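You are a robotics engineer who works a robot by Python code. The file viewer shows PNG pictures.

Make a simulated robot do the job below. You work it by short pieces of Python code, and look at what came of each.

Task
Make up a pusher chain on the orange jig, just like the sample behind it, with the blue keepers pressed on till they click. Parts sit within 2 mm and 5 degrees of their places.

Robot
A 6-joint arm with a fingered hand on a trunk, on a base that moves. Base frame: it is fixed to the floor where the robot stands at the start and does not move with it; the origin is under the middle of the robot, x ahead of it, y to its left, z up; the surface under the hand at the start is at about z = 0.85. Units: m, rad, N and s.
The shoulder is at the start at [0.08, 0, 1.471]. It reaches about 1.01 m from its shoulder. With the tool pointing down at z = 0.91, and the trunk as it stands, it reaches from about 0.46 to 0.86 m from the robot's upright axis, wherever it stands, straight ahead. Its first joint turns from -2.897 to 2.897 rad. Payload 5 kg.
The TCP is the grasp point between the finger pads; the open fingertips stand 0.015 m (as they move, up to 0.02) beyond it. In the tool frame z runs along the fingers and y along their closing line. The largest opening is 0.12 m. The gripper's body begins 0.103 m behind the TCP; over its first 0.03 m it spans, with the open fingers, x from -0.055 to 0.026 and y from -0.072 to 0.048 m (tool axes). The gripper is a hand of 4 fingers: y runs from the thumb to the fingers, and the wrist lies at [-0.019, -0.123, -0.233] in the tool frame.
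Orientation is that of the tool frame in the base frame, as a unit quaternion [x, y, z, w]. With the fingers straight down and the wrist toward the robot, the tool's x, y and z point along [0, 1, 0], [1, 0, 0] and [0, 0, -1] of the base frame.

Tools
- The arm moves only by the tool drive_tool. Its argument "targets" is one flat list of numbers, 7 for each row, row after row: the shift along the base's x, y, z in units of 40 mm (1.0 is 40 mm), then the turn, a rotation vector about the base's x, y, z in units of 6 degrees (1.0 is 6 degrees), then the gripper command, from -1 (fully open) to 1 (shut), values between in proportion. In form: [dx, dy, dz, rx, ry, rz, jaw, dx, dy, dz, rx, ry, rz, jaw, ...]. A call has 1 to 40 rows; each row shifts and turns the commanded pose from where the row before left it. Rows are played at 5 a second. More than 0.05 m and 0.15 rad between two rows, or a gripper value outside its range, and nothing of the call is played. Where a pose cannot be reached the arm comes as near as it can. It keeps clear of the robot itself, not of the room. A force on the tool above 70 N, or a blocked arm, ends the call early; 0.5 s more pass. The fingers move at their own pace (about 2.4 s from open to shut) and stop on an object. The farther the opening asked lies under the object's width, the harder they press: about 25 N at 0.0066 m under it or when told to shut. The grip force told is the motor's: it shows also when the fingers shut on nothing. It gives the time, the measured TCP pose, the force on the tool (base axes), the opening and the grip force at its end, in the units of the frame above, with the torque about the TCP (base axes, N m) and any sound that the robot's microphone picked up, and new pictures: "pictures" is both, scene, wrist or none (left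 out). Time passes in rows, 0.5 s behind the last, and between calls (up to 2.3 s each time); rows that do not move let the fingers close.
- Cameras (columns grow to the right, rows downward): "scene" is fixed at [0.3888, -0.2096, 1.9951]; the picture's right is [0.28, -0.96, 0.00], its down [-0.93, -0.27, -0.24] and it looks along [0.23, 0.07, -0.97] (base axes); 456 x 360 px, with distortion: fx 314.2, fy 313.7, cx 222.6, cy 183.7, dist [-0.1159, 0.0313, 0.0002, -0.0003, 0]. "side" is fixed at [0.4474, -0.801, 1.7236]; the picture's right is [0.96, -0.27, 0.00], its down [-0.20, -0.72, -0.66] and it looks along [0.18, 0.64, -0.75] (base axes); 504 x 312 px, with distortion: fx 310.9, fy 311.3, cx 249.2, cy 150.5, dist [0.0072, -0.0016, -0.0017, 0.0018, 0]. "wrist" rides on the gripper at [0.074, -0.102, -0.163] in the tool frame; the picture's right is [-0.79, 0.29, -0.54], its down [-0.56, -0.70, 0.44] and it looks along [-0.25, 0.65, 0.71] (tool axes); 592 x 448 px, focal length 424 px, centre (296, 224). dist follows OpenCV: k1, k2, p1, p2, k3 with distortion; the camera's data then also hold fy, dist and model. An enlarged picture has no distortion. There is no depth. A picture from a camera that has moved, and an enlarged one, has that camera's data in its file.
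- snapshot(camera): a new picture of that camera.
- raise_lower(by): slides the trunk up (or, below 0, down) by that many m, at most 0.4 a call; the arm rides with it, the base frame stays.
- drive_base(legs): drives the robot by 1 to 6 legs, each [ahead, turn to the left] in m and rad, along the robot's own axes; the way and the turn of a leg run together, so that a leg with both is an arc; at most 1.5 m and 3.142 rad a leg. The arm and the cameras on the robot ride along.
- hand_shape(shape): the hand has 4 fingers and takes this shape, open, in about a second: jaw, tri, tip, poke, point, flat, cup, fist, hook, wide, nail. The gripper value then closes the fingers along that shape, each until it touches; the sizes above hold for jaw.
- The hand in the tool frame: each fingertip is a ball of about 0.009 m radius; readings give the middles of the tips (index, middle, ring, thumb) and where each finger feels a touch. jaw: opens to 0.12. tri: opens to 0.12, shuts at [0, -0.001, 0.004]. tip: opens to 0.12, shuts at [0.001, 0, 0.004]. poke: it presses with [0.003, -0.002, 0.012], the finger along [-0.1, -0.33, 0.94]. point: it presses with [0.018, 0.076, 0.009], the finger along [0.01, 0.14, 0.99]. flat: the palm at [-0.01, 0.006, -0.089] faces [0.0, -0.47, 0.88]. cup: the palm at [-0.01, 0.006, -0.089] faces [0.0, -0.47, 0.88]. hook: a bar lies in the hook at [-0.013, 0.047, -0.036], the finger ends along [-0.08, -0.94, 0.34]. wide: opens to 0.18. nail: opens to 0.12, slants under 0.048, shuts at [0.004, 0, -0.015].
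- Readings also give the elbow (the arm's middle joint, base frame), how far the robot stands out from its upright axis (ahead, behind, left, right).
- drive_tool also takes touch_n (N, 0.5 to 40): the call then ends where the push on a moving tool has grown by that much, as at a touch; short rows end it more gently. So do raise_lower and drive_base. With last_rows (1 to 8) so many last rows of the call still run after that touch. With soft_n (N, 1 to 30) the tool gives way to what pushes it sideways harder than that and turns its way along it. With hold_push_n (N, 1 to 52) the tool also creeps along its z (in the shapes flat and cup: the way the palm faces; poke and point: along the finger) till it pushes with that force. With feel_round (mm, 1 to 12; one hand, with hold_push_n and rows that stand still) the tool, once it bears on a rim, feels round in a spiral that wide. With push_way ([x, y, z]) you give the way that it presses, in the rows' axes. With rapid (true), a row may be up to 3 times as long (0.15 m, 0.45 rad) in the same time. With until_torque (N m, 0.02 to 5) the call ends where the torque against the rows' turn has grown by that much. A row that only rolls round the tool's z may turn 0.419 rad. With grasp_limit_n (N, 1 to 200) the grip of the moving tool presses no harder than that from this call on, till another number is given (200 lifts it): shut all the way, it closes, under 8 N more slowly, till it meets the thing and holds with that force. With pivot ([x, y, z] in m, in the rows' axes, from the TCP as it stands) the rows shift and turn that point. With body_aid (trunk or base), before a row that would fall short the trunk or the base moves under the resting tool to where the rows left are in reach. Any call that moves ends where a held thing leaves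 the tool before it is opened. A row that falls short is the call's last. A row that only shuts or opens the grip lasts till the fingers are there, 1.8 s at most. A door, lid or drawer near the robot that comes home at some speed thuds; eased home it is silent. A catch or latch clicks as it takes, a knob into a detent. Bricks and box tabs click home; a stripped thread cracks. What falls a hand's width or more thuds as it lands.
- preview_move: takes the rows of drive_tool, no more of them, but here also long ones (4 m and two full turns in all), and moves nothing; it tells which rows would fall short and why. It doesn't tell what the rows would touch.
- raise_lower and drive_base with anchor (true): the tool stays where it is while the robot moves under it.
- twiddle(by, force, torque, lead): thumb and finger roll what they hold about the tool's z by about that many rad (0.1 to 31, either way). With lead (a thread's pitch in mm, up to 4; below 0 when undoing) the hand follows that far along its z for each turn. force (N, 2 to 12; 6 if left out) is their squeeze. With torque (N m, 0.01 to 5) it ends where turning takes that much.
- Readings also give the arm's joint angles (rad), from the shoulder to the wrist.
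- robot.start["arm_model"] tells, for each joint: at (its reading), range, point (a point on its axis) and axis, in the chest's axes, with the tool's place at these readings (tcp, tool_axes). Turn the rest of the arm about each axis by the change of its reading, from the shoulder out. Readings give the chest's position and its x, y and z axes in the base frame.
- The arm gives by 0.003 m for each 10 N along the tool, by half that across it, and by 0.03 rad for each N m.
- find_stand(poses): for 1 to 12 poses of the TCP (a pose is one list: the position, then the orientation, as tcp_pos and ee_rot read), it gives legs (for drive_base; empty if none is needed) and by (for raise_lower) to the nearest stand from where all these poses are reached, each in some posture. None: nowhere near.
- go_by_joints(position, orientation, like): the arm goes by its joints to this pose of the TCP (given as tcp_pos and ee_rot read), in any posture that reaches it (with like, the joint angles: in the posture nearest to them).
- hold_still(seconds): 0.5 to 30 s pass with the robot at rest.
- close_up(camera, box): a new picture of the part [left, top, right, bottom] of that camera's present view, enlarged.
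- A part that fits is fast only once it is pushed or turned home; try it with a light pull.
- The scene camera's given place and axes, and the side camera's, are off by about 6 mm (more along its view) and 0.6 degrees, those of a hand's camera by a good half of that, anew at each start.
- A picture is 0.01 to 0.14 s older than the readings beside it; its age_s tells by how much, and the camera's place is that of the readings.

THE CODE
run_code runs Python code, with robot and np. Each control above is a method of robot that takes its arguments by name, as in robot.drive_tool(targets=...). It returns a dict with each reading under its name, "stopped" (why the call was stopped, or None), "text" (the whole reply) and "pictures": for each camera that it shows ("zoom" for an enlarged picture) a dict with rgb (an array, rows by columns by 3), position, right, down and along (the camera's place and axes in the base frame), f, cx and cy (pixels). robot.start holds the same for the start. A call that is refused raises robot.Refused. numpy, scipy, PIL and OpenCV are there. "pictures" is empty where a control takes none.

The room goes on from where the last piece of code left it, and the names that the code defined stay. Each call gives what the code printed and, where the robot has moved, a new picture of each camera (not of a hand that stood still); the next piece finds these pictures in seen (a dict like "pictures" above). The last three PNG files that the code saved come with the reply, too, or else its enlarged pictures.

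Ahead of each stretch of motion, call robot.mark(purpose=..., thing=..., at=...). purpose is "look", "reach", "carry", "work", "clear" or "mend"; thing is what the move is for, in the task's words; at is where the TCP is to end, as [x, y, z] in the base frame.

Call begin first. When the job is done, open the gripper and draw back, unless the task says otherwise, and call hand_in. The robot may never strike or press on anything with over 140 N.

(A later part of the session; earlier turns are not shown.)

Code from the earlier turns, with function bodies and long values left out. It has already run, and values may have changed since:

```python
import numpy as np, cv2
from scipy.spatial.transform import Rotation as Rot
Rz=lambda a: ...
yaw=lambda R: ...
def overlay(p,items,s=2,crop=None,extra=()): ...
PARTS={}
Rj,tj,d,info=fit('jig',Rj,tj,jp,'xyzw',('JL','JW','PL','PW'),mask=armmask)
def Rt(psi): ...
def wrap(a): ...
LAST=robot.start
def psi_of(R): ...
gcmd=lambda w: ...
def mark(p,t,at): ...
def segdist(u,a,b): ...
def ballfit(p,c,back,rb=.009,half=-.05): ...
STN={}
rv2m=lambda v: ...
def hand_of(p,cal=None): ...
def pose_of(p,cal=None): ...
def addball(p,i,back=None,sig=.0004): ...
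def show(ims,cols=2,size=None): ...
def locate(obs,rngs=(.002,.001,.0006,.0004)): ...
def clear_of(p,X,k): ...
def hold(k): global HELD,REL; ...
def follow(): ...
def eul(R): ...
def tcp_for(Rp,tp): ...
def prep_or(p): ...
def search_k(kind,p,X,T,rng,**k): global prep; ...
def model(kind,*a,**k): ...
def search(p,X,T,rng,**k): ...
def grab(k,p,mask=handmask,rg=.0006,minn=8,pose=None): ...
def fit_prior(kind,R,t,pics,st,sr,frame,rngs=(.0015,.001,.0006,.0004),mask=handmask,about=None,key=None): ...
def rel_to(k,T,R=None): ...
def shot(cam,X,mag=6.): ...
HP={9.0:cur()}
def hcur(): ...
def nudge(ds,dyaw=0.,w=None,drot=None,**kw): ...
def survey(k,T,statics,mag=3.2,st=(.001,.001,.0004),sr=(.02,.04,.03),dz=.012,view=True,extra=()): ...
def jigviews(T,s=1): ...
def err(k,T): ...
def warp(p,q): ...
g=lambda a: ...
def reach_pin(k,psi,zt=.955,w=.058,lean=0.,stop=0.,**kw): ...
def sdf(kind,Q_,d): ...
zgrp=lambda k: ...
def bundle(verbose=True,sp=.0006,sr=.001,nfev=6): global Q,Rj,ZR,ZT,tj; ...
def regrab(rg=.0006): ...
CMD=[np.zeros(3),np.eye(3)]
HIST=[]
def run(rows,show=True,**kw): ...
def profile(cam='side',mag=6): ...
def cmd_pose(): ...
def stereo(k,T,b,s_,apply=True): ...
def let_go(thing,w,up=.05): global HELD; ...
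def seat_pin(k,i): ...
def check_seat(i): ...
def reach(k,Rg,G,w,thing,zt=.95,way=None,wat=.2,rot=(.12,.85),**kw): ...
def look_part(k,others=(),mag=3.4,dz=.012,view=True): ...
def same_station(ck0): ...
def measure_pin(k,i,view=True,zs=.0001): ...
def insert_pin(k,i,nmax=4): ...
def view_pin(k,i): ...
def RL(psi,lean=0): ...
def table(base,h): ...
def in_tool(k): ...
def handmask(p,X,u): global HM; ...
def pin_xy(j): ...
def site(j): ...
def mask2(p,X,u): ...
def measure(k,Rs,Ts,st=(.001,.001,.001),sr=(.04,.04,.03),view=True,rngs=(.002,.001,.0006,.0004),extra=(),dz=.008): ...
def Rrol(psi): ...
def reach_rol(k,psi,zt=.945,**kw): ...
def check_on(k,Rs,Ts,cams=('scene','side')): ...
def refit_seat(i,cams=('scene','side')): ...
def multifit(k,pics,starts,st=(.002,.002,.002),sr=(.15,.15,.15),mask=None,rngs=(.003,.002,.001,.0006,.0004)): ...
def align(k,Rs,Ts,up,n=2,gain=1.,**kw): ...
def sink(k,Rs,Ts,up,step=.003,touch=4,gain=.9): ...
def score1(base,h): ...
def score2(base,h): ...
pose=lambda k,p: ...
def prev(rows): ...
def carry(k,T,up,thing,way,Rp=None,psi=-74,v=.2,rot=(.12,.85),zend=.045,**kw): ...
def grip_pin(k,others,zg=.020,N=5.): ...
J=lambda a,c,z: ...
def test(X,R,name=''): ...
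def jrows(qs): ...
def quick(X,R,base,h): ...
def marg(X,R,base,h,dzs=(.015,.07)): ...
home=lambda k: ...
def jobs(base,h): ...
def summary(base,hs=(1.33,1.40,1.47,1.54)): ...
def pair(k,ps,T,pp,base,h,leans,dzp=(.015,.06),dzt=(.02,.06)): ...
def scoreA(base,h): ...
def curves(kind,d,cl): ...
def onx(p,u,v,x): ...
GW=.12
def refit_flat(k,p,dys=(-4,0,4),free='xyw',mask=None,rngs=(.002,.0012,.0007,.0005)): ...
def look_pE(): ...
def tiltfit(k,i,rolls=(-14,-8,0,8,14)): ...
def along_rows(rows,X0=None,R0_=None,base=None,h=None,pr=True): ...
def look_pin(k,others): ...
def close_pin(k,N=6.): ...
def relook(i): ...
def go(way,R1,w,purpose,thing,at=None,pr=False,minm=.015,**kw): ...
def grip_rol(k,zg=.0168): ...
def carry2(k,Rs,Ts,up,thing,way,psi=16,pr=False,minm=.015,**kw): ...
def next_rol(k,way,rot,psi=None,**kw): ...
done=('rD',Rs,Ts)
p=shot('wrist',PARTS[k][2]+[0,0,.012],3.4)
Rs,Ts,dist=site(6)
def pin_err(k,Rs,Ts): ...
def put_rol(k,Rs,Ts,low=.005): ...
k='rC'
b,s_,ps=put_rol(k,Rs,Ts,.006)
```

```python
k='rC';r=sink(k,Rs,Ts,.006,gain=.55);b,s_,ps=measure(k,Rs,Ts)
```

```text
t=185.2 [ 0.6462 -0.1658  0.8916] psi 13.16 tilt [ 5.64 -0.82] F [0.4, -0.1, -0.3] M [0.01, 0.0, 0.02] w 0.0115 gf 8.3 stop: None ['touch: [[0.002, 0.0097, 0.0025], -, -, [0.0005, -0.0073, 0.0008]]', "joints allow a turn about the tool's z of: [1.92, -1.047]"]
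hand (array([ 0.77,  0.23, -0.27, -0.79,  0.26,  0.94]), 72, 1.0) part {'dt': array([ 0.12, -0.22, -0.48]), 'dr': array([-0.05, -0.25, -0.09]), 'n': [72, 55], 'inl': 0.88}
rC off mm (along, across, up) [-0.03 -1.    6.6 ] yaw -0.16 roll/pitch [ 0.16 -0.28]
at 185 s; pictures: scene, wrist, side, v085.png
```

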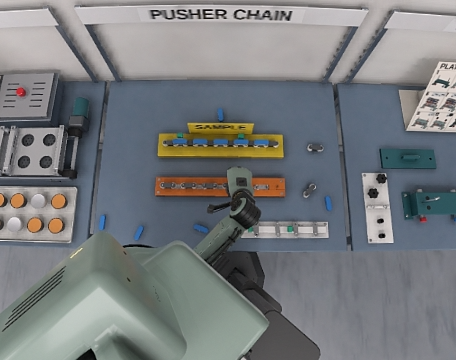

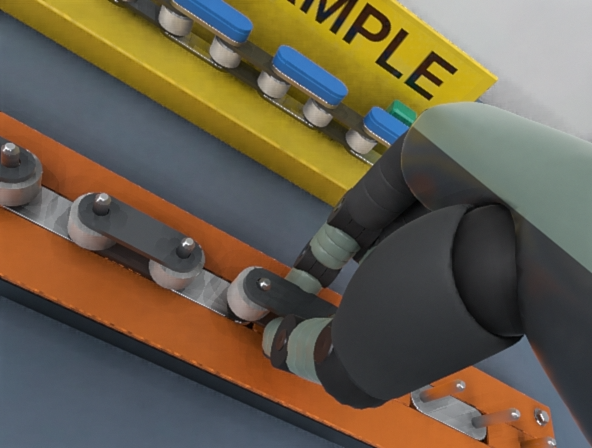

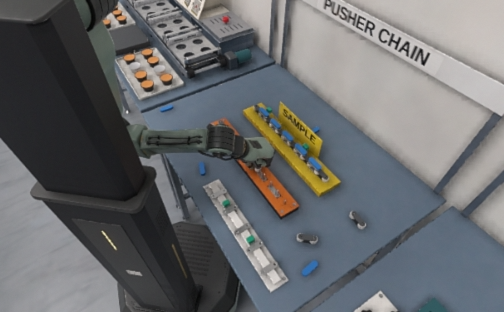

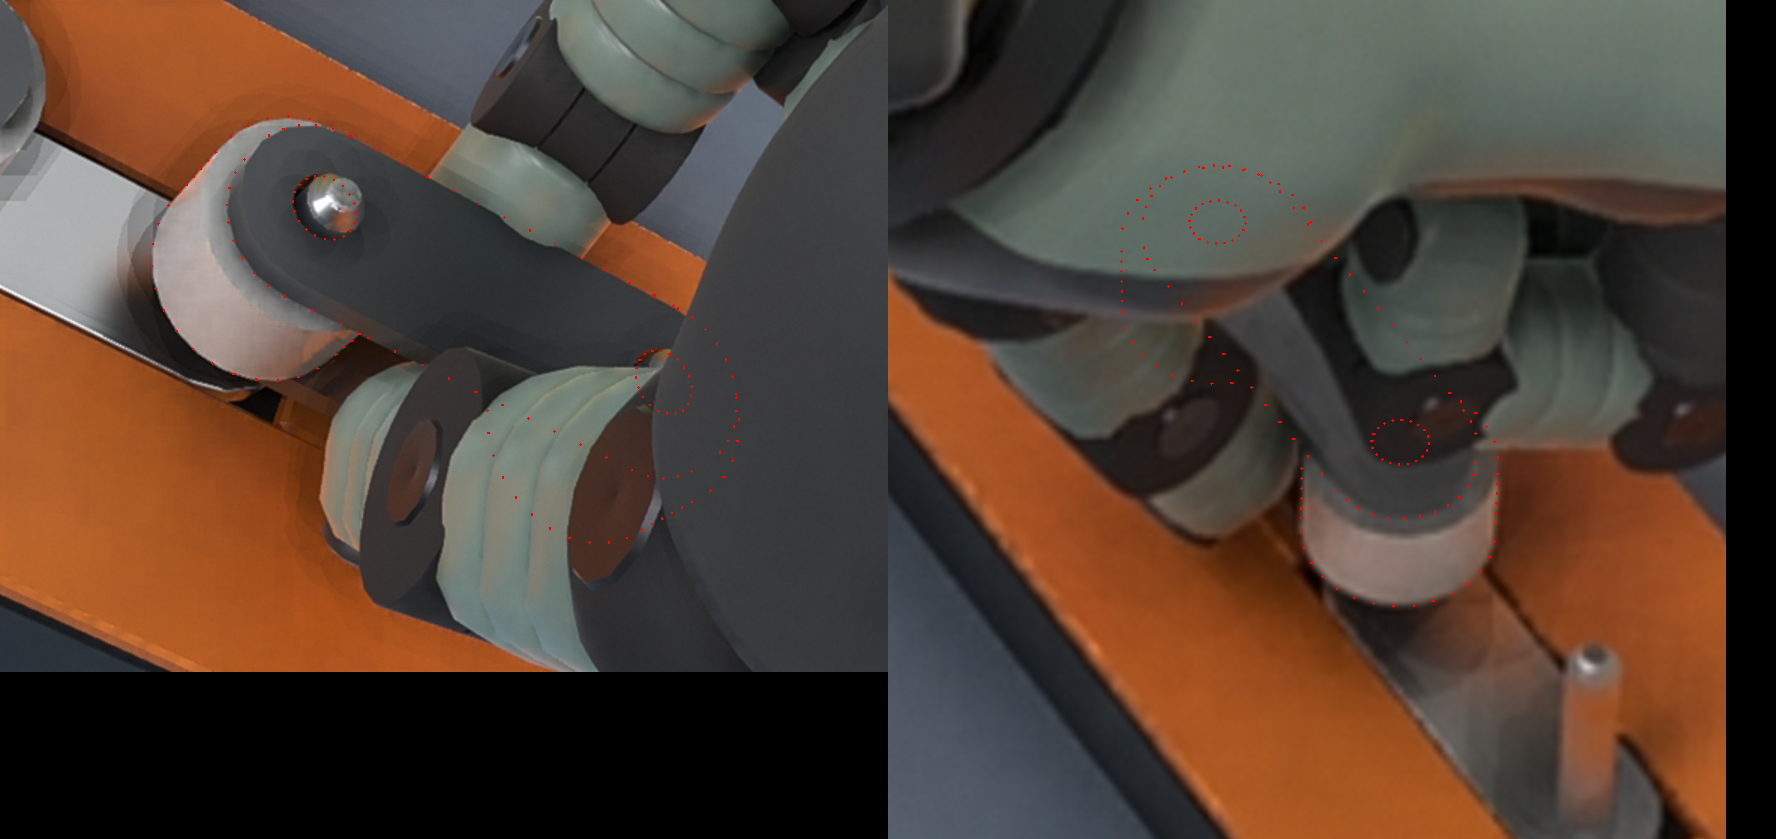

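```python
let_go('roller link',.031)
PARTS['rC'][1:]=Rs.copy(),Ts.copy();done=('rC',Rs,Ts)
p=next_rol('rE',lambda a,b:[a+[0,0,.048],np.r_[b[:2],.945]],(.15,.8),pr=False)
show([overlay(p,[PARTS['rE']],1.2)]+check_on(*done),3)
for i in (2,3,4): refit_seat(i)
```

```text
t=186.8 [ 0.6463 -0.1658  0.8919] psi 13.16 tilt [ 5.57 -0.91] F [0.5, 0.0, -0.3] M [0.0, 0.05, -0.03] w 0.0312 gf 0.1 stop: None ['mean force: [-0.05, 0.18, -0.17]', "joints allow a turn about the tool's z of: [1.92, -1.047]"]
margin 0.12
15 rows; every row is in reach
t=190.4 [ 0.893  -0.4337  0.8748] psi 11.12 tilt [ 0.54 -2.23] F [-0.4, 0.5, -0.4] M [-0.01, 0.0, -0.05] w 0.0364 gf 0.0 stop: None ["joints allow a turn about the tool's z of: [2.094, -0.349]"]
(array([ 2.  ,  2.09,  0.82,  0.31,  0.36, -0.39]), 109, 0.88)
scores [79, 79, 79, 79, 79] moved [ 0.01 -0.    0.  ] 0.12
(array([-0.0016, -0.0014,  0.0256]), np.float64(0.01025828645764193)) [[0.0018, 0.0273, 0.0053], [-0.0116, -0.0058, -0.0566], [-0.0333, -0.0088, -0.066], [-0.0003, -0.0294, 0.0039]]
rC 0.87 off mm (along, across, up) [-0.03 -0.16 -1.77] yaw -0.08 roll/pitch [0.91 0.52]
sA [23, 6] 0.78 off mm (along, across, up) [-0.83 -0.54 -3.07] yaw 1.05 roll/pitch [0. 0.]
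sE [54, 23] 0.8 off mm (along, across, up) [-0.31 -0.39 -3.07] yaw -0.54 roll/pitch [0. 0.]
sD [90, 83] 0.88 off mm (along, across, up) [-0.15 -0.36 -3.07] yaw 0.02 roll/pitch [0. 0.]
at 190 s; pictures: scene, wrist, side, v086.png
```

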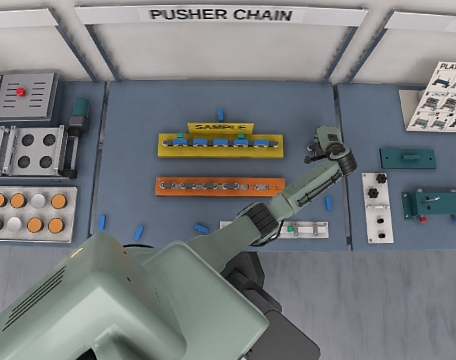

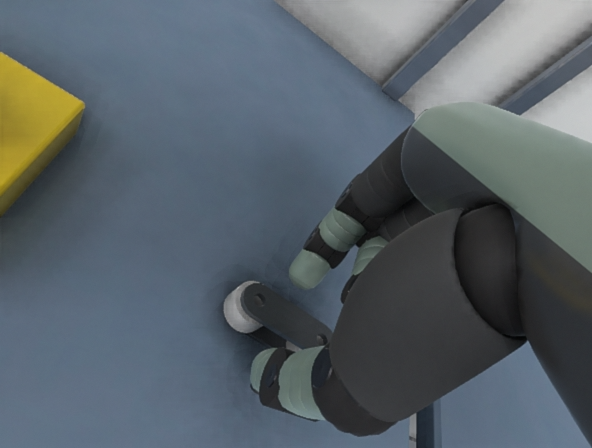

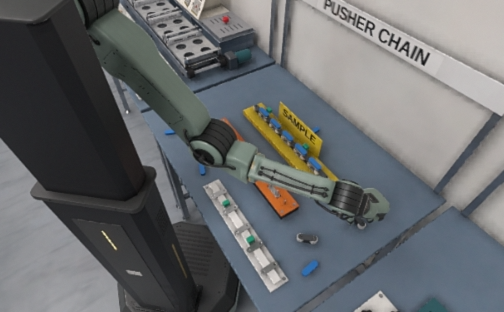

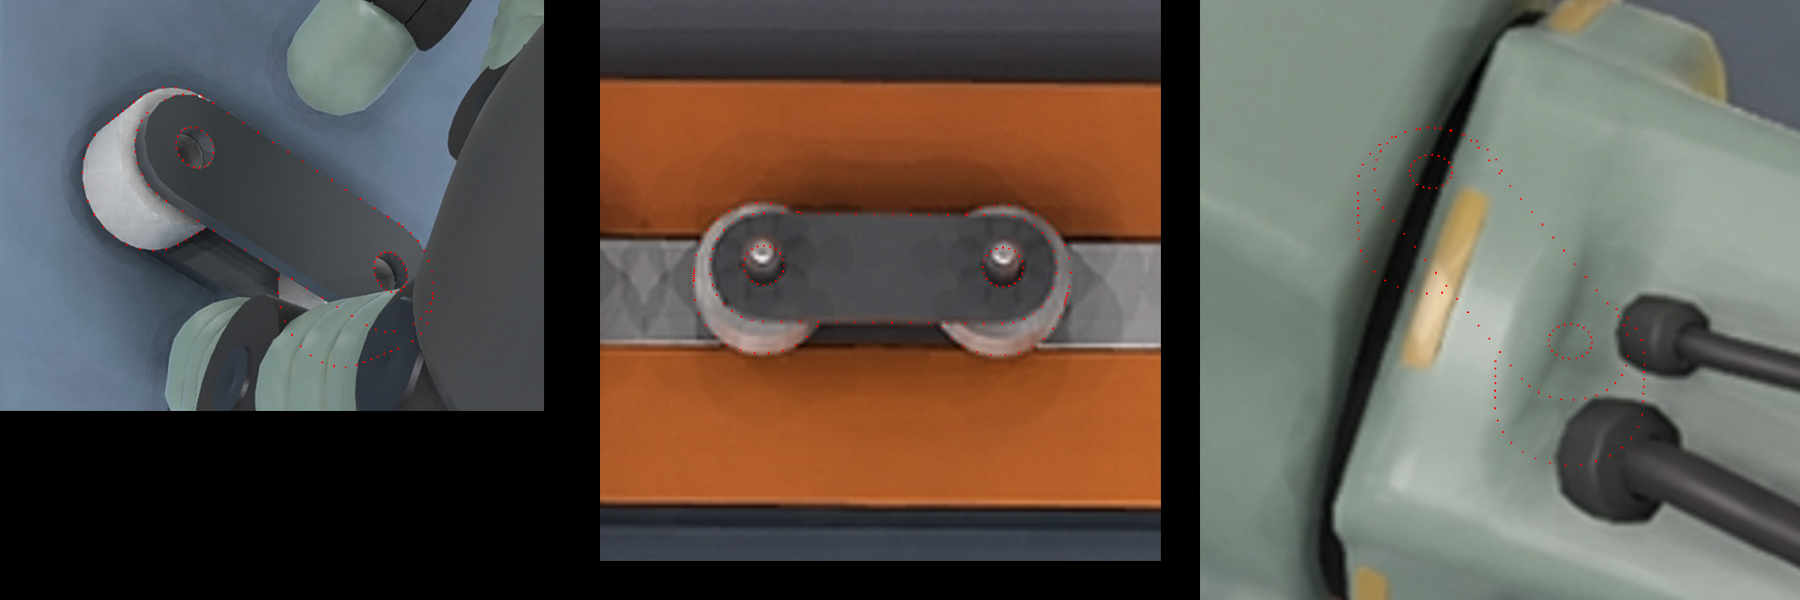

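```python
PARTS['rC'][1:]=Rz(np.radians(yaw(PARTS['rC'][1]))),np.r_[PARTS['rC'][2][:2],tj[2]]
k='rE';im=grip_rol(k)
Rs,Ts,dist=site(8);print(dist,(Ts-tj)@Rj,yaw(Rs))
# the one-view fit overrates the turn in the hand by about 2 degrees
X,Rh=hcur();dR=Rz(np.radians(-1.5));PARTS[k][1]=dR@PARTS[k][1];hold(k)
if LAST['grip_width']>.005:
    r=carry2(k,Rs,Ts,.034,'roller link',lambda a,b:[np.r_[a[:2],.945],b+[0,0,.022]],rot=(.1,.8),blend=.04)
    if not r['stopped']: b,s_,ps=measure(k,Rs,Ts)
```

```text
t=191.3 [ 0.8957 -0.4374  0.8679] psi 11.12 tilt [ 0.54 -2.23] F [-0.2, -0.7, -0.2] M [-0.01, 0.01, 0.01] w 0.0364 gf 0.1 stop: None ["joints allow a turn about the tool's z of: [2.094, -0.349]"]
hand (array([ 0.88,  2.64,  0.3 ,  0.  ,  0.51, -0.03]), 98, 0.9) in tool (array([ 0.0013, -0.0021,  0.0176]), np.float64(0.041541519970337504))
t=193.2 [ 0.8955 -0.4373  0.8675] psi 11.12 tilt [ 0.54 -2.23] F [0.2, 0.4, 0.3] M [-0.04, 0.01, -0.01] w 0.0164 gf 7.8 stop: None ['mean force: [0.08, -0.12, 0.14]', 'touch: [[0.0019, 0.0114, -0.0002], -, -, [0.0009, -0.0064, -0.0013]]', "joints allow a turn about the tool's z of: [2.094, -0.349]"]
[[0.0027, 0.0146, 0.0037], [-0.0107, -0.0039, -0.0623], [-0.0329, -0.007, -0.0724], [-0.0009, -0.0118, 0.0018]]
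[19, 19, 19, 12, 34] 0.83 [41]
[11.35 -2.32] (array([-0.0001,  0.0024,  0.0172]), np.float64(-8.746106020098665))
0.03815959849390011 [ 0.1138 -0.0005  0.    ] -73.25118079405976
margin 0.12
13 rows; every row is in reach
t=196.2 [ 0.6692 -0.2378  0.9238] psi 27.03 tilt [0.42 9.7 ] F [0.4, 1.2, 0.0] M [0.01, -0.01, 0.06] w 0.0165 gf 7.8 stop: None ['touch: [[0.0024, 0.0114, 0.0014], -, -, [0.0004, -0.0062, -0.0019]]', "joints allow a turn about the tool's z of: [1.92, -0.524]"]
hand (array([ 0.56,  1.12,  0.12, -0.1 ,  0.21,  1.17]), 120, 0.87) part {'dt': array([-0.01, -0.47,  0.32]), 'dr': array([-0.02,  0.32,  0.37]), 'n': [44, 33], 'inl': 0.69}
rE off mm (along, across, up) [ 0.71 -0.76 32.91] yaw -0.33 roll/pitch [-0.09  0.55]
at 196 s; pictures: scene, wrist, side, v087.png
```

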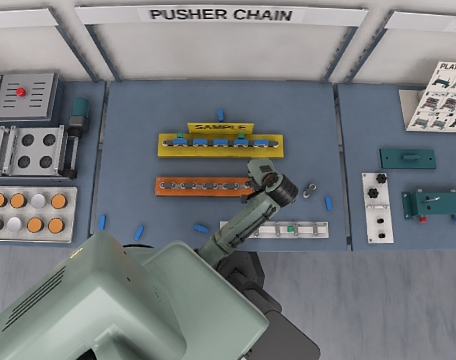

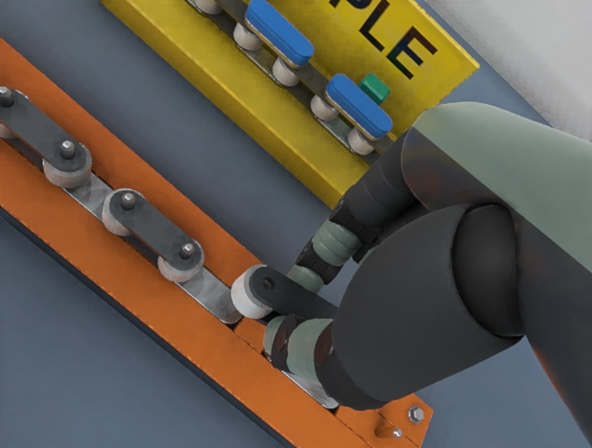

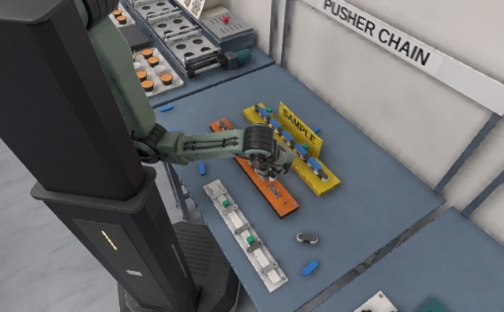

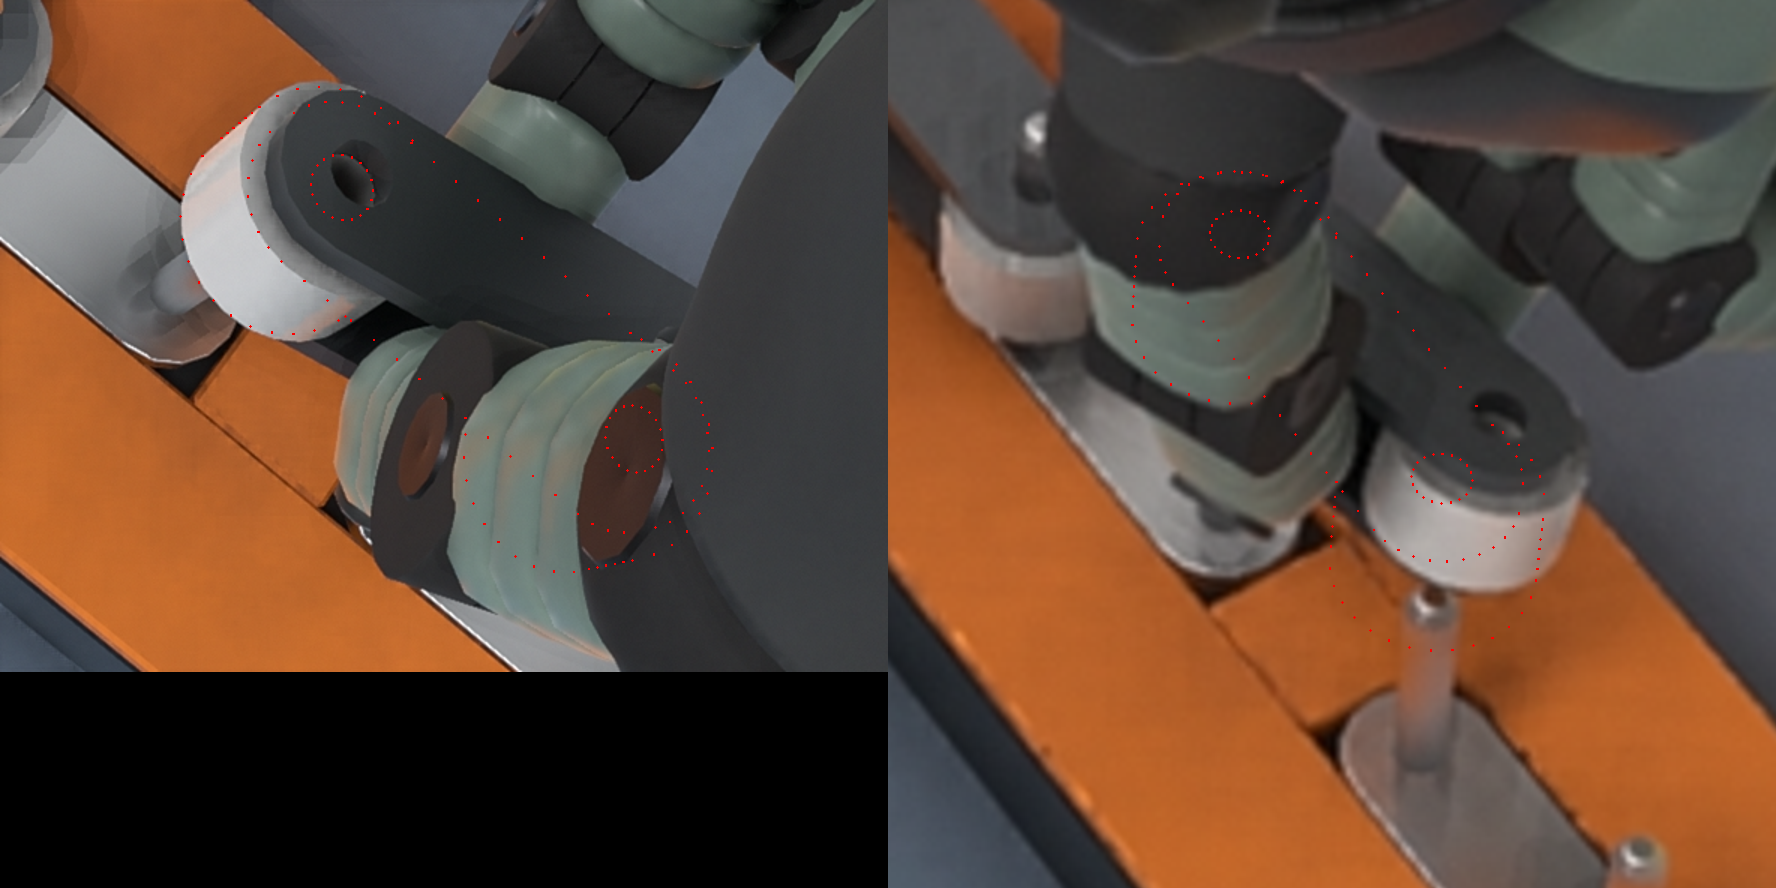

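```python
def nest_guess(k,yw=2.5,ro=3.):
    X,Rh=hcur();f=np.array(LAST['fingertips']);y=(f[0,1]+f[3,1])/2+.0008
    Rrel=Rt(0).T@Rz(np.radians(-90+yw))@rv2m([np.radians(ro-2.2),0,0])
    Rrel=Rrol(0).T@Rz(np.radians(-90+yw))@rv2m([np.radians(1.3),0,0])
    PARTS[k][1:]=Rh@Rrel,X+Rh@[.0016,y,.0131];hold(k)
k='rE';nest_guess(k)
p=shot('wrist',PARTS[k][2]+[0,0,.012],3.4);s_=shot('side',PARTS[k][2])
multifit(k,[p,s_],[(0,0,0),(0,0,3),(0,0,-3),(4,0,0),(-4,0,0),(0,4,0),(0,-4,0)],st=(.001,.001,.001),sr=(.07,.07,.07),rngs=(.002,.001,.0006,.0004));print(in_tool(k))
b,s_,ps=measure(k,Rs,Ts)
```

```text
[136, 136, 136, 136, 136, 136, 135] 0.91 [73, 76]
(array([0.0016, 0.0014, 0.012 ]), np.float64(2.1368969807271583))
hand (array([ 0.56,  1.13,  0.13, -0.1 ,  0.2 ,  1.17]), 122, 0.89) part {'dt': array([-0.02,  0.08,  0.05]), 'dr': array([ 0.09,  0.06, -0.2 ]), 'n': [73, 79], 'inl': 0.91}
rE off mm (along, across, up) [-0.49 -0.61 38.48] yaw 12.70 roll/pitch [-9.74  4.1 ]
at 196 s; pictures: v088.png
```

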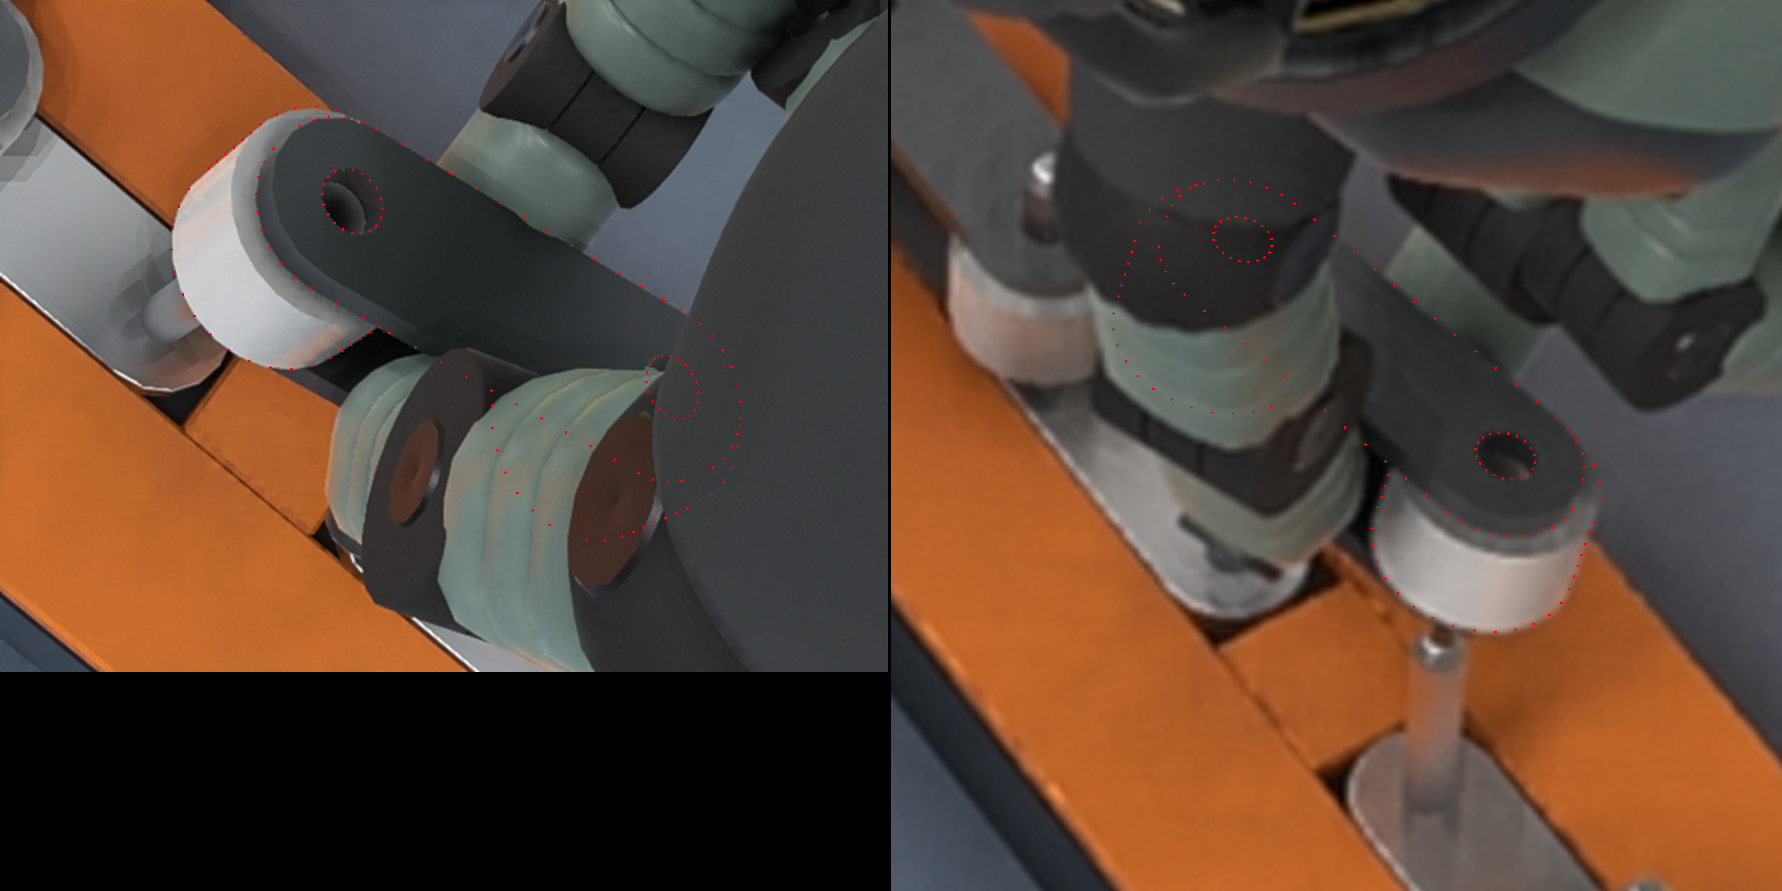

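```python
res=[]
for ck,c,Rc,stp in HIST:
    if ck in HP and ck in STN and ck>114:
        X,R=HP[ck];s=STN[ck];res.append((ck,(X+s[:3]-c)@Rj*1e3,(c)@Rj*1e3,stp))
for i in range(1,len(res)):
    print('%.1f'%res[i][0],np.round(res[i][1],2),'cmd step',np.round(res[i][2]-res[i-1][2],1),res[i][3] or '')
```

```text
122.1 [-499.44  895.5   975.86] cmd step [ 2.1  1.  -2.6] 
122.7 [-500.2   895.37  976.4 ] cmd step [-1.  -0.1 -2. ] 
124.0 [-500.2   895.37  976.4 ] cmd step [0. 0. 0.] 
128.9 [-500.7   893.48  974.31] cmd step [-28.8 -83.8  28.9] 
129.6 [-499.96  894.4   975.01] cmd step [ 1.4  1.7 -2.5] 
130.0 [-499.63  894.27  974.89] cmd step [-0.4 -1.   0. ] 
130.9 [-499.94  895.4   976.22] cmd step [-0.3  0.  -3. ] 
131.9 [-499.46  893.64  975.31] cmd step [-0.2 -1.  -2.4] 
132.8 [-499.97  894.61  974.97] cmd step [0.  0.  2.2] 
133.5 [-500.19  894.25  975.33] cmd step [ 0.  -1.6  0.5] 
135.2 [-500.23  894.26  975.08] cmd step [ 0.   0.6 -1.4] 
139.6 [-500.64  894.75  974.46] cmd step [-451.6  332.5   -3.1] 
140.7 [-499.99  894.46  973.6 ] cmd step [  0.5  -0.3 -17.5] 
142.0 [-499.99  894.46  973.6 ] cmd step [0. 0. 0.] 
147.4 [-500.64  894.24  975.7 ] cmd step [ 526.6 -331.1   25.4] 
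148.4 [-499.96  893.78  976.54] cmd step [ 0.4 -0.1 -4.6] 
149.1 [-499.76  893.3   975.56] cmd step [-1.   1.4  0.9] 
149.7 [-499.53  894.05  975.93] cmd step [0.  2.2 0.7] 
150.5 [-499.99  893.7   975.1 ] cmd step [-0.6 -2.2  0. ] 
151.4 [-499.68  893.85  975.13] cmd step [ 0.6 -2.6 -0.7] 
153.1 [-499.88  893.82  975.09] cmd step [-0.4  0.3 -1.2] 
159.8 [-1.72  2.07 -0.91] cmd step [-760.8 1199.5  950.2] 
160.5 [-1.52  0.78 -0.37] cmd step [ 2.2 -1.4 -6.8] 
162.4 [-1.52  0.78 -0.37] cmd step [0. 0. 0.] 
165.9 [-0.9   1.58 -0.03] cmd step [  72.1 -302.2   52.7] 
166.7 [-0.96  1.78  0.46] cmd step [ 0.3 -0.5 -4.4] 
169.1 [-0.78  0.8  -0.05] cmd step [  0.1  -0.2 -25.8] 
174.6 [-2.64  0.01  0.4 ] cmd step [-233.   356.6  -15.4] 
175.3 [-1.51  0.    0.4 ] cmd step [ 1.7  1.7 -8.4] 
177.0 [-1.51  0.    0.4 ] cmd step [0. 0. 0.] 
181.0 [-0.22  2.01  0.13] cmd step [ 307.5 -358.9   53.4] 
182.0 [-1.56  2.05 -0.  ] cmd step [-0.3 -1.4 -3.8] 
182.7 [-0.27  1.5   0.38] cmd step [ 1.3 -0.4  0.5] 
185.2 [-0.78  1.16  0.51] cmd step [ -0.7   0.5 -25.7] 
190.4 [-3.23  1.4   1.12] cmd step [328.3 162.3 -16.4] 
191.3 [-2.67  2.03  1.91] cmd step [ 2.4  0.2 -8.7] 
193.2 [-2.67  2.03  1.91] cmd step [0. 0. 0.] 
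196.2 [-0.69  1.33 -0.03] cmd step [-255.8 -161.5   57.9]
at 196 s; pictures: none, as the robot has not moved
```

```python
def mean_pose(rad=.2):
    ds=[];rs=[];w=[];seen_=set()
    for ck,c,Rc,stp in HIST[::-1][:60]:
        if ck in HP and ck in STN and np.linalg.norm(c-CMD[0])<rad and abs(wrap(psi_of(Rc)-psi_of(CMD[1])))<35:
            X,R=HP[ck];s=STN[ck];X=X+s[:3];R=rv2m(s[3:])@R;key=tuple(np.round(c,5))
            if key not in seen_:
                seen_.add(key);ds.append(X+CMD[0]-c);rs.append(CMD[1]@Rc.T@R);w.append(1/(1+(np.linalg.norm(c-CMD[0])/.06)**2))
        if stp: break
    if not ds: return cmd_pose()
    w=np.array(w);return np.average(ds,0,w),Rot.from_matrix(np.array(rs)).mean(w).as_matrix()
def aim(k,Rs,Ts,up,gain=1.):
    X,Rh=hcur();_,R,t=PARTS[k]
    if R[:,0]@Rs[:,0]<0 and PARTS[k][0]!='dog': R=R@Rz(np.pi)
    dR=rv2m(Rot.from_matrix(Rs@R.T).as_rotvec()*gain);Xm,Rm_=mean_pose()
    return Ts+[0,0,up]+dR@(X-t)-Xm,Rot.from_matrix(dR@Rh@Rm_.T).as_rotvec()
def align(k,Rs,Ts,up,n=2,gain=1.,**kw):
    e,rv=aim(k,Rs,Ts,up,gain);m=int(np.ceil(np.linalg.norm(rv)/.07+1e-6));n=max(n,m+1)
    rows=[np.r_[(e*[1,1,0]*(i<m)/m+e*[0,0,1]/n)/.04,(rv/np.radians(6))*(i<m)/m,gcmd(GW)] for i in range(n)]
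    return run(rows,**kw)
def sink(k,Rs,Ts,up,step=.003,touch=4):
    e,rv=aim(k,Rs,Ts,up);n=max(1,int(np.ceil(-e[2]/step)));print('lateral',np.round(e@Rs*1e3,2))
    return nudge([e*[1,1,0]+[0,0,-.0005]]+[[0,0,(e[2]+.0005)/n]]*n,drot=np.degrees(rv),touch_n=touch)
k='rE';align(k,Rs,Ts,.0315);b,s_,ps=measure(k,Rs,Ts);print(pin_err(k,Rs,Ts),aim(k,Rs,Ts,.0315))
```

```text
t=197.6 [ 0.666  -0.2377  0.9182] psi 13.89 tilt [ 1.21 -1.24] F [0.2, 0.2, 0.0] M [-0.01, 0.01, 0.01] w 0.0165 gf 7.9 stop: None ['touch: [[0.0026, 0.0114, 0.0007], -, -, [0.0011, -0.0063, -0.0014]]', "joints allow a turn about the tool's z of: [2.094, -0.873]"]
hand (array([ 0.66,  1.31, -0.12, -0.24,  0.11,  1.01]), 109, 0.93) part {'dt': array([-0.16,  0.27,  0.62]), 'dr': array([0.25, 0.12, 0.21]), 'n': [74, 63], 'inl': 0.94}
rE off mm (along, across, up) [-0.71 -0.36 31.95] yaw -0.04 roll/pitch [-0.2  -0.01]
[[-0.7139 -0.3459 31.9511]
 [-0.7139 -0.3737 31.9573]] (array([-0.0001, -0.0001,  0.0003]), array([-0.0005, -0.0044,  0.0028]))
at 198 s; pictures: scene, wrist, side, v089.png
```

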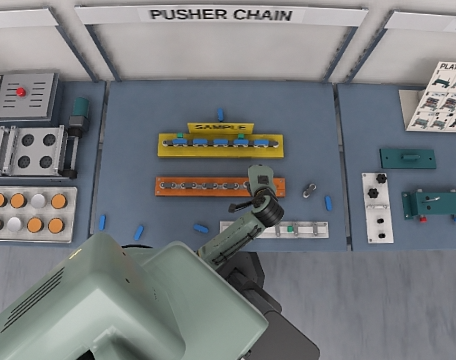

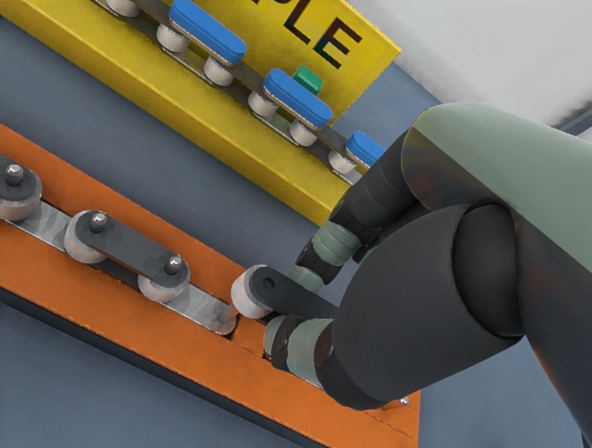

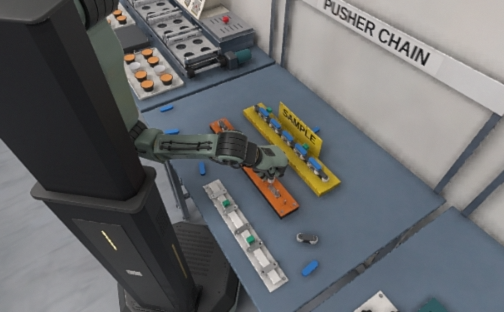

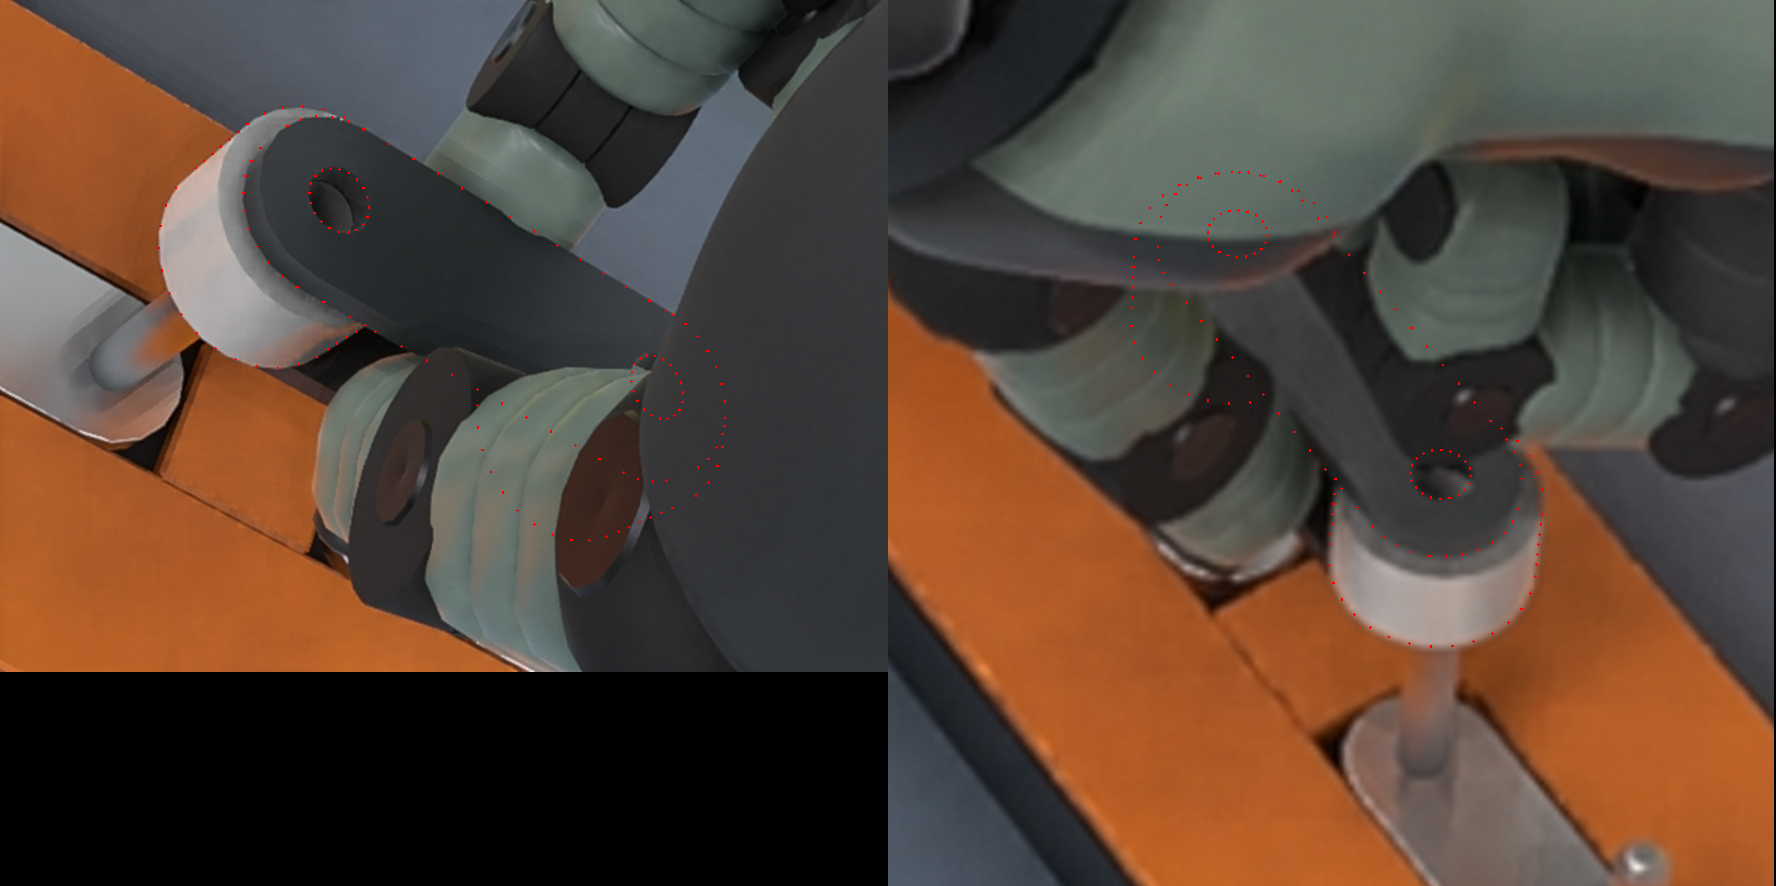

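```python
k='rE';r=sink(k,Rs,Ts+Rs@[.0002,.0003,0],.006);b,s_,ps=measure(k,Rs,Ts)
```

```text
lateral [  0.26   0.17 -25.16]
t=200.1 [ 0.6667 -0.2388  0.8921] psi 14.05 tilt [ 1.21 -1.24] F [0.2, -0.4, 0.4] M [0.01, -0.01, -0.02] w 0.0165 gf 7.5 stop: None ['touch: [[0.0017, 0.0104, 0.0005], -, -, [0.0015, -0.0063, -0.0007]]', "joints allow a turn about the tool's z of: [2.094, -1.047]"]
hand (array([ 0.91,  0.27,  1.01,  0.07, -0.15,  0.29]), 76, 0.96) part {'dt': array([ 0.51, -1.13, -1.97]), 'dr': array([-0.17, -0.73,  0.5 ]), 'n': [71, 63], 'inl': 0.83}
rE off mm (along, across, up) [ 0.89 -1.02  8.25] yaw -0.46 roll/pitch [-0.13 -0.64]
at 200 s; pictures: scene, wrist, side, v090.png
```

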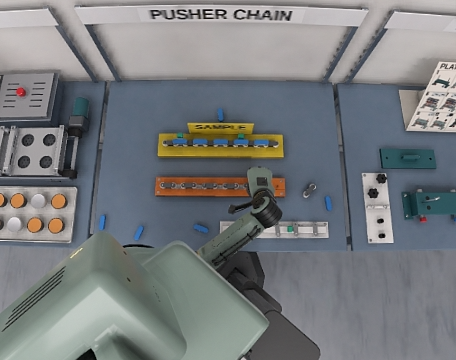

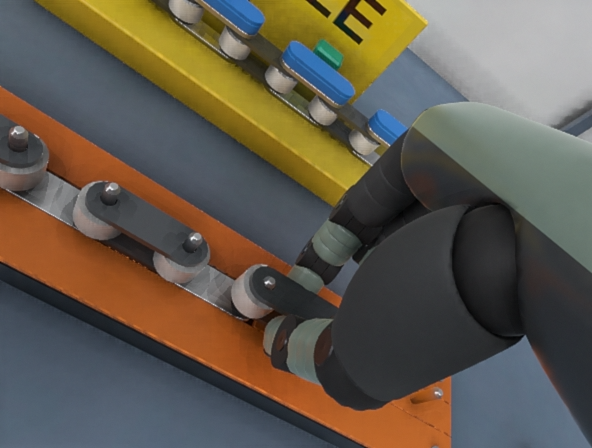

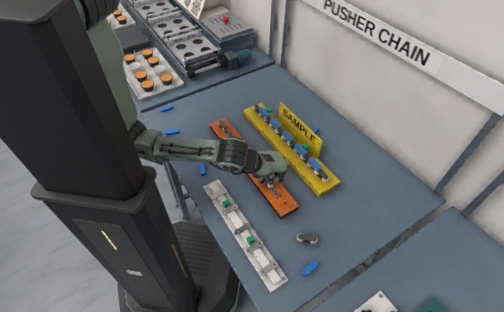

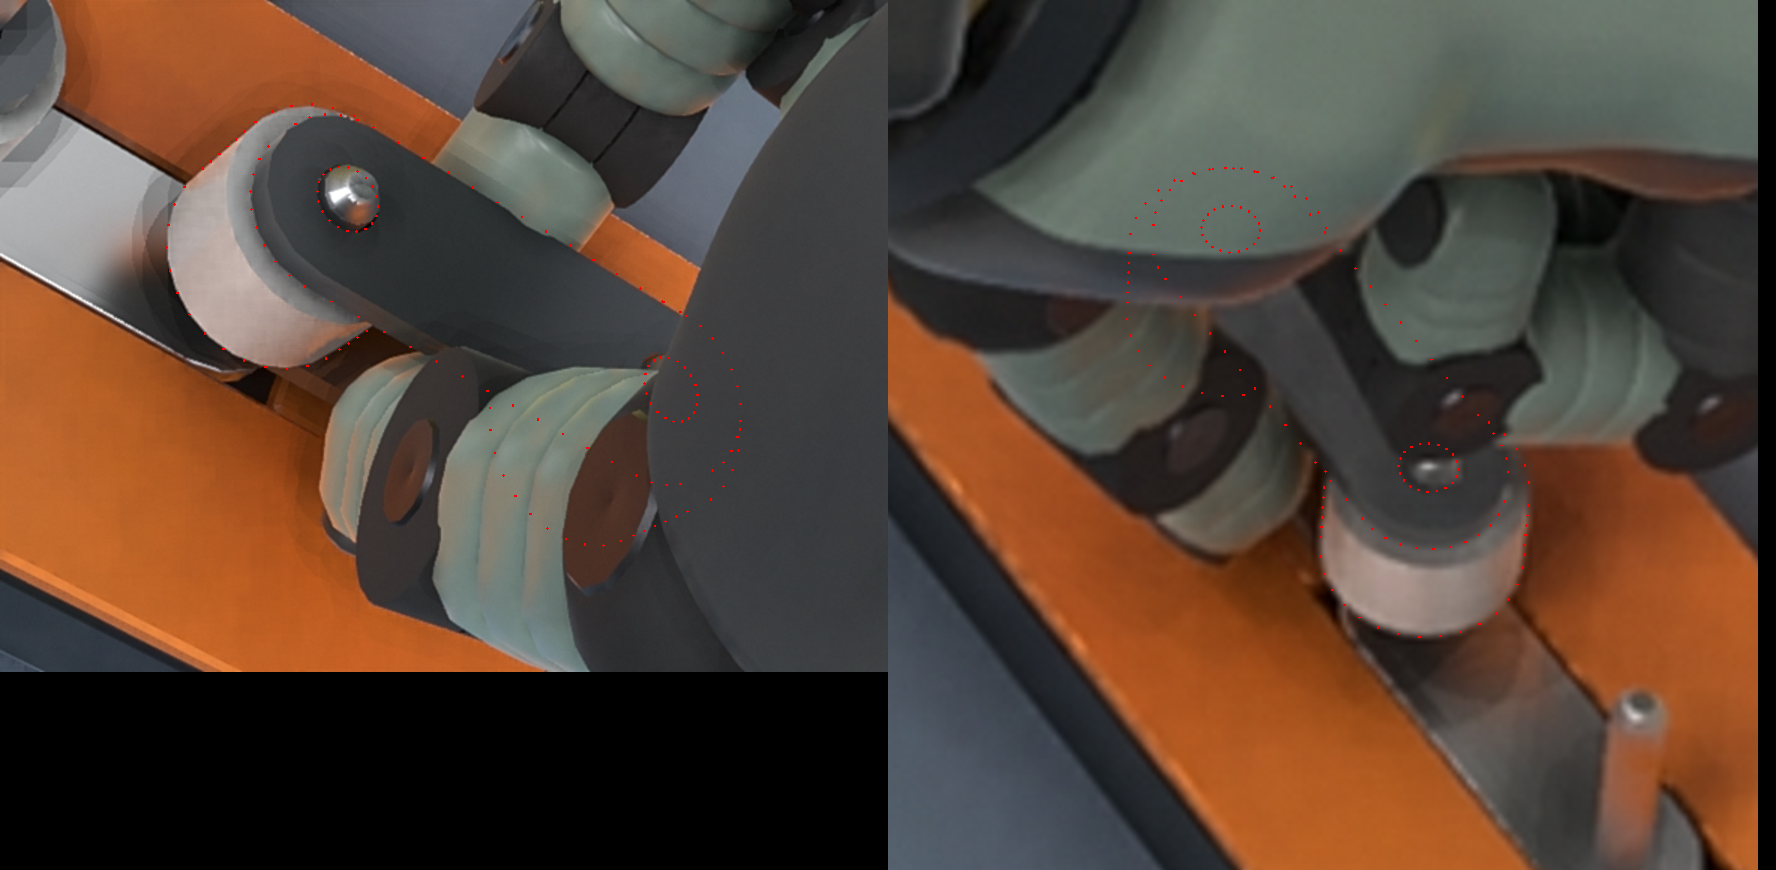

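```python
let_go('roller link',.031)
PARTS['rE'][1:]=Rs.copy(),Ts.copy();done=('rE',Rs,Ts)
p=next_rol('rF',lambda a,b:[a+[0,0,.048],np.r_[b[:2],.945]],(.15,.75),pr=False)
show([overlay(p,[PARTS['rF']],1.2)]+check_on(*done,cams=('scene',)),3)
refit_seat(4,('scene',))
```

```text
t=201.6 [ 0.6667 -0.2387  0.892 ] psi 14.05 tilt [ 1.21 -1.24] F [-0.2, -0.3, 0.0] M [0.0, 0.01, -0.01] w 0.0313 gf 0.1 stop: None ['mean force: [0.04, 0.1, -0.36]', "joints allow a turn about the tool's z of: [2.094, -1.047]"]
margin 0.02
14 rows; every row is in reach
t=204.9 [ 0.722  -0.4507  0.8746] psi 64.10 tilt [ 1.71 -0.75] F [0.2, 0.3, -0.1] M [-0.07, -0.01, 0.01] w 0.0356 gf 0.1 stop: None ["joints allow a turn about the tool's z of: [4.712, -0.698]"]
(array([ 0.5 ,  1.81,  0.6 , -0.21,  0.36, -0.1 ]), 111, 0.82)
scores [80, 80, 80, 61, 80] moved [-0. -0.  0.] 0.05
(array([ 0.0003, -0.0004,  0.0249]), np.float64(0.03717017868807204)) [[0.0004, 0.0275, 0.0046], [-0.0121, -0.0044, -0.0555], [-0.0328, -0.0081, -0.0652], [0.0004, -0.0291, 0.003]]
rE 0.99 off mm (along, across, up) [ 0.06  0.62 -1.84] yaw -0.18 roll/pitch [0.57 0.08]
sD [55] 0.72 off mm (along, across, up) [ 0.01 -0.66 -3.07] yaw 1.20 roll/pitch [0. 0.]
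at 205 s; pictures: scene, wrist, side, v091.png
```

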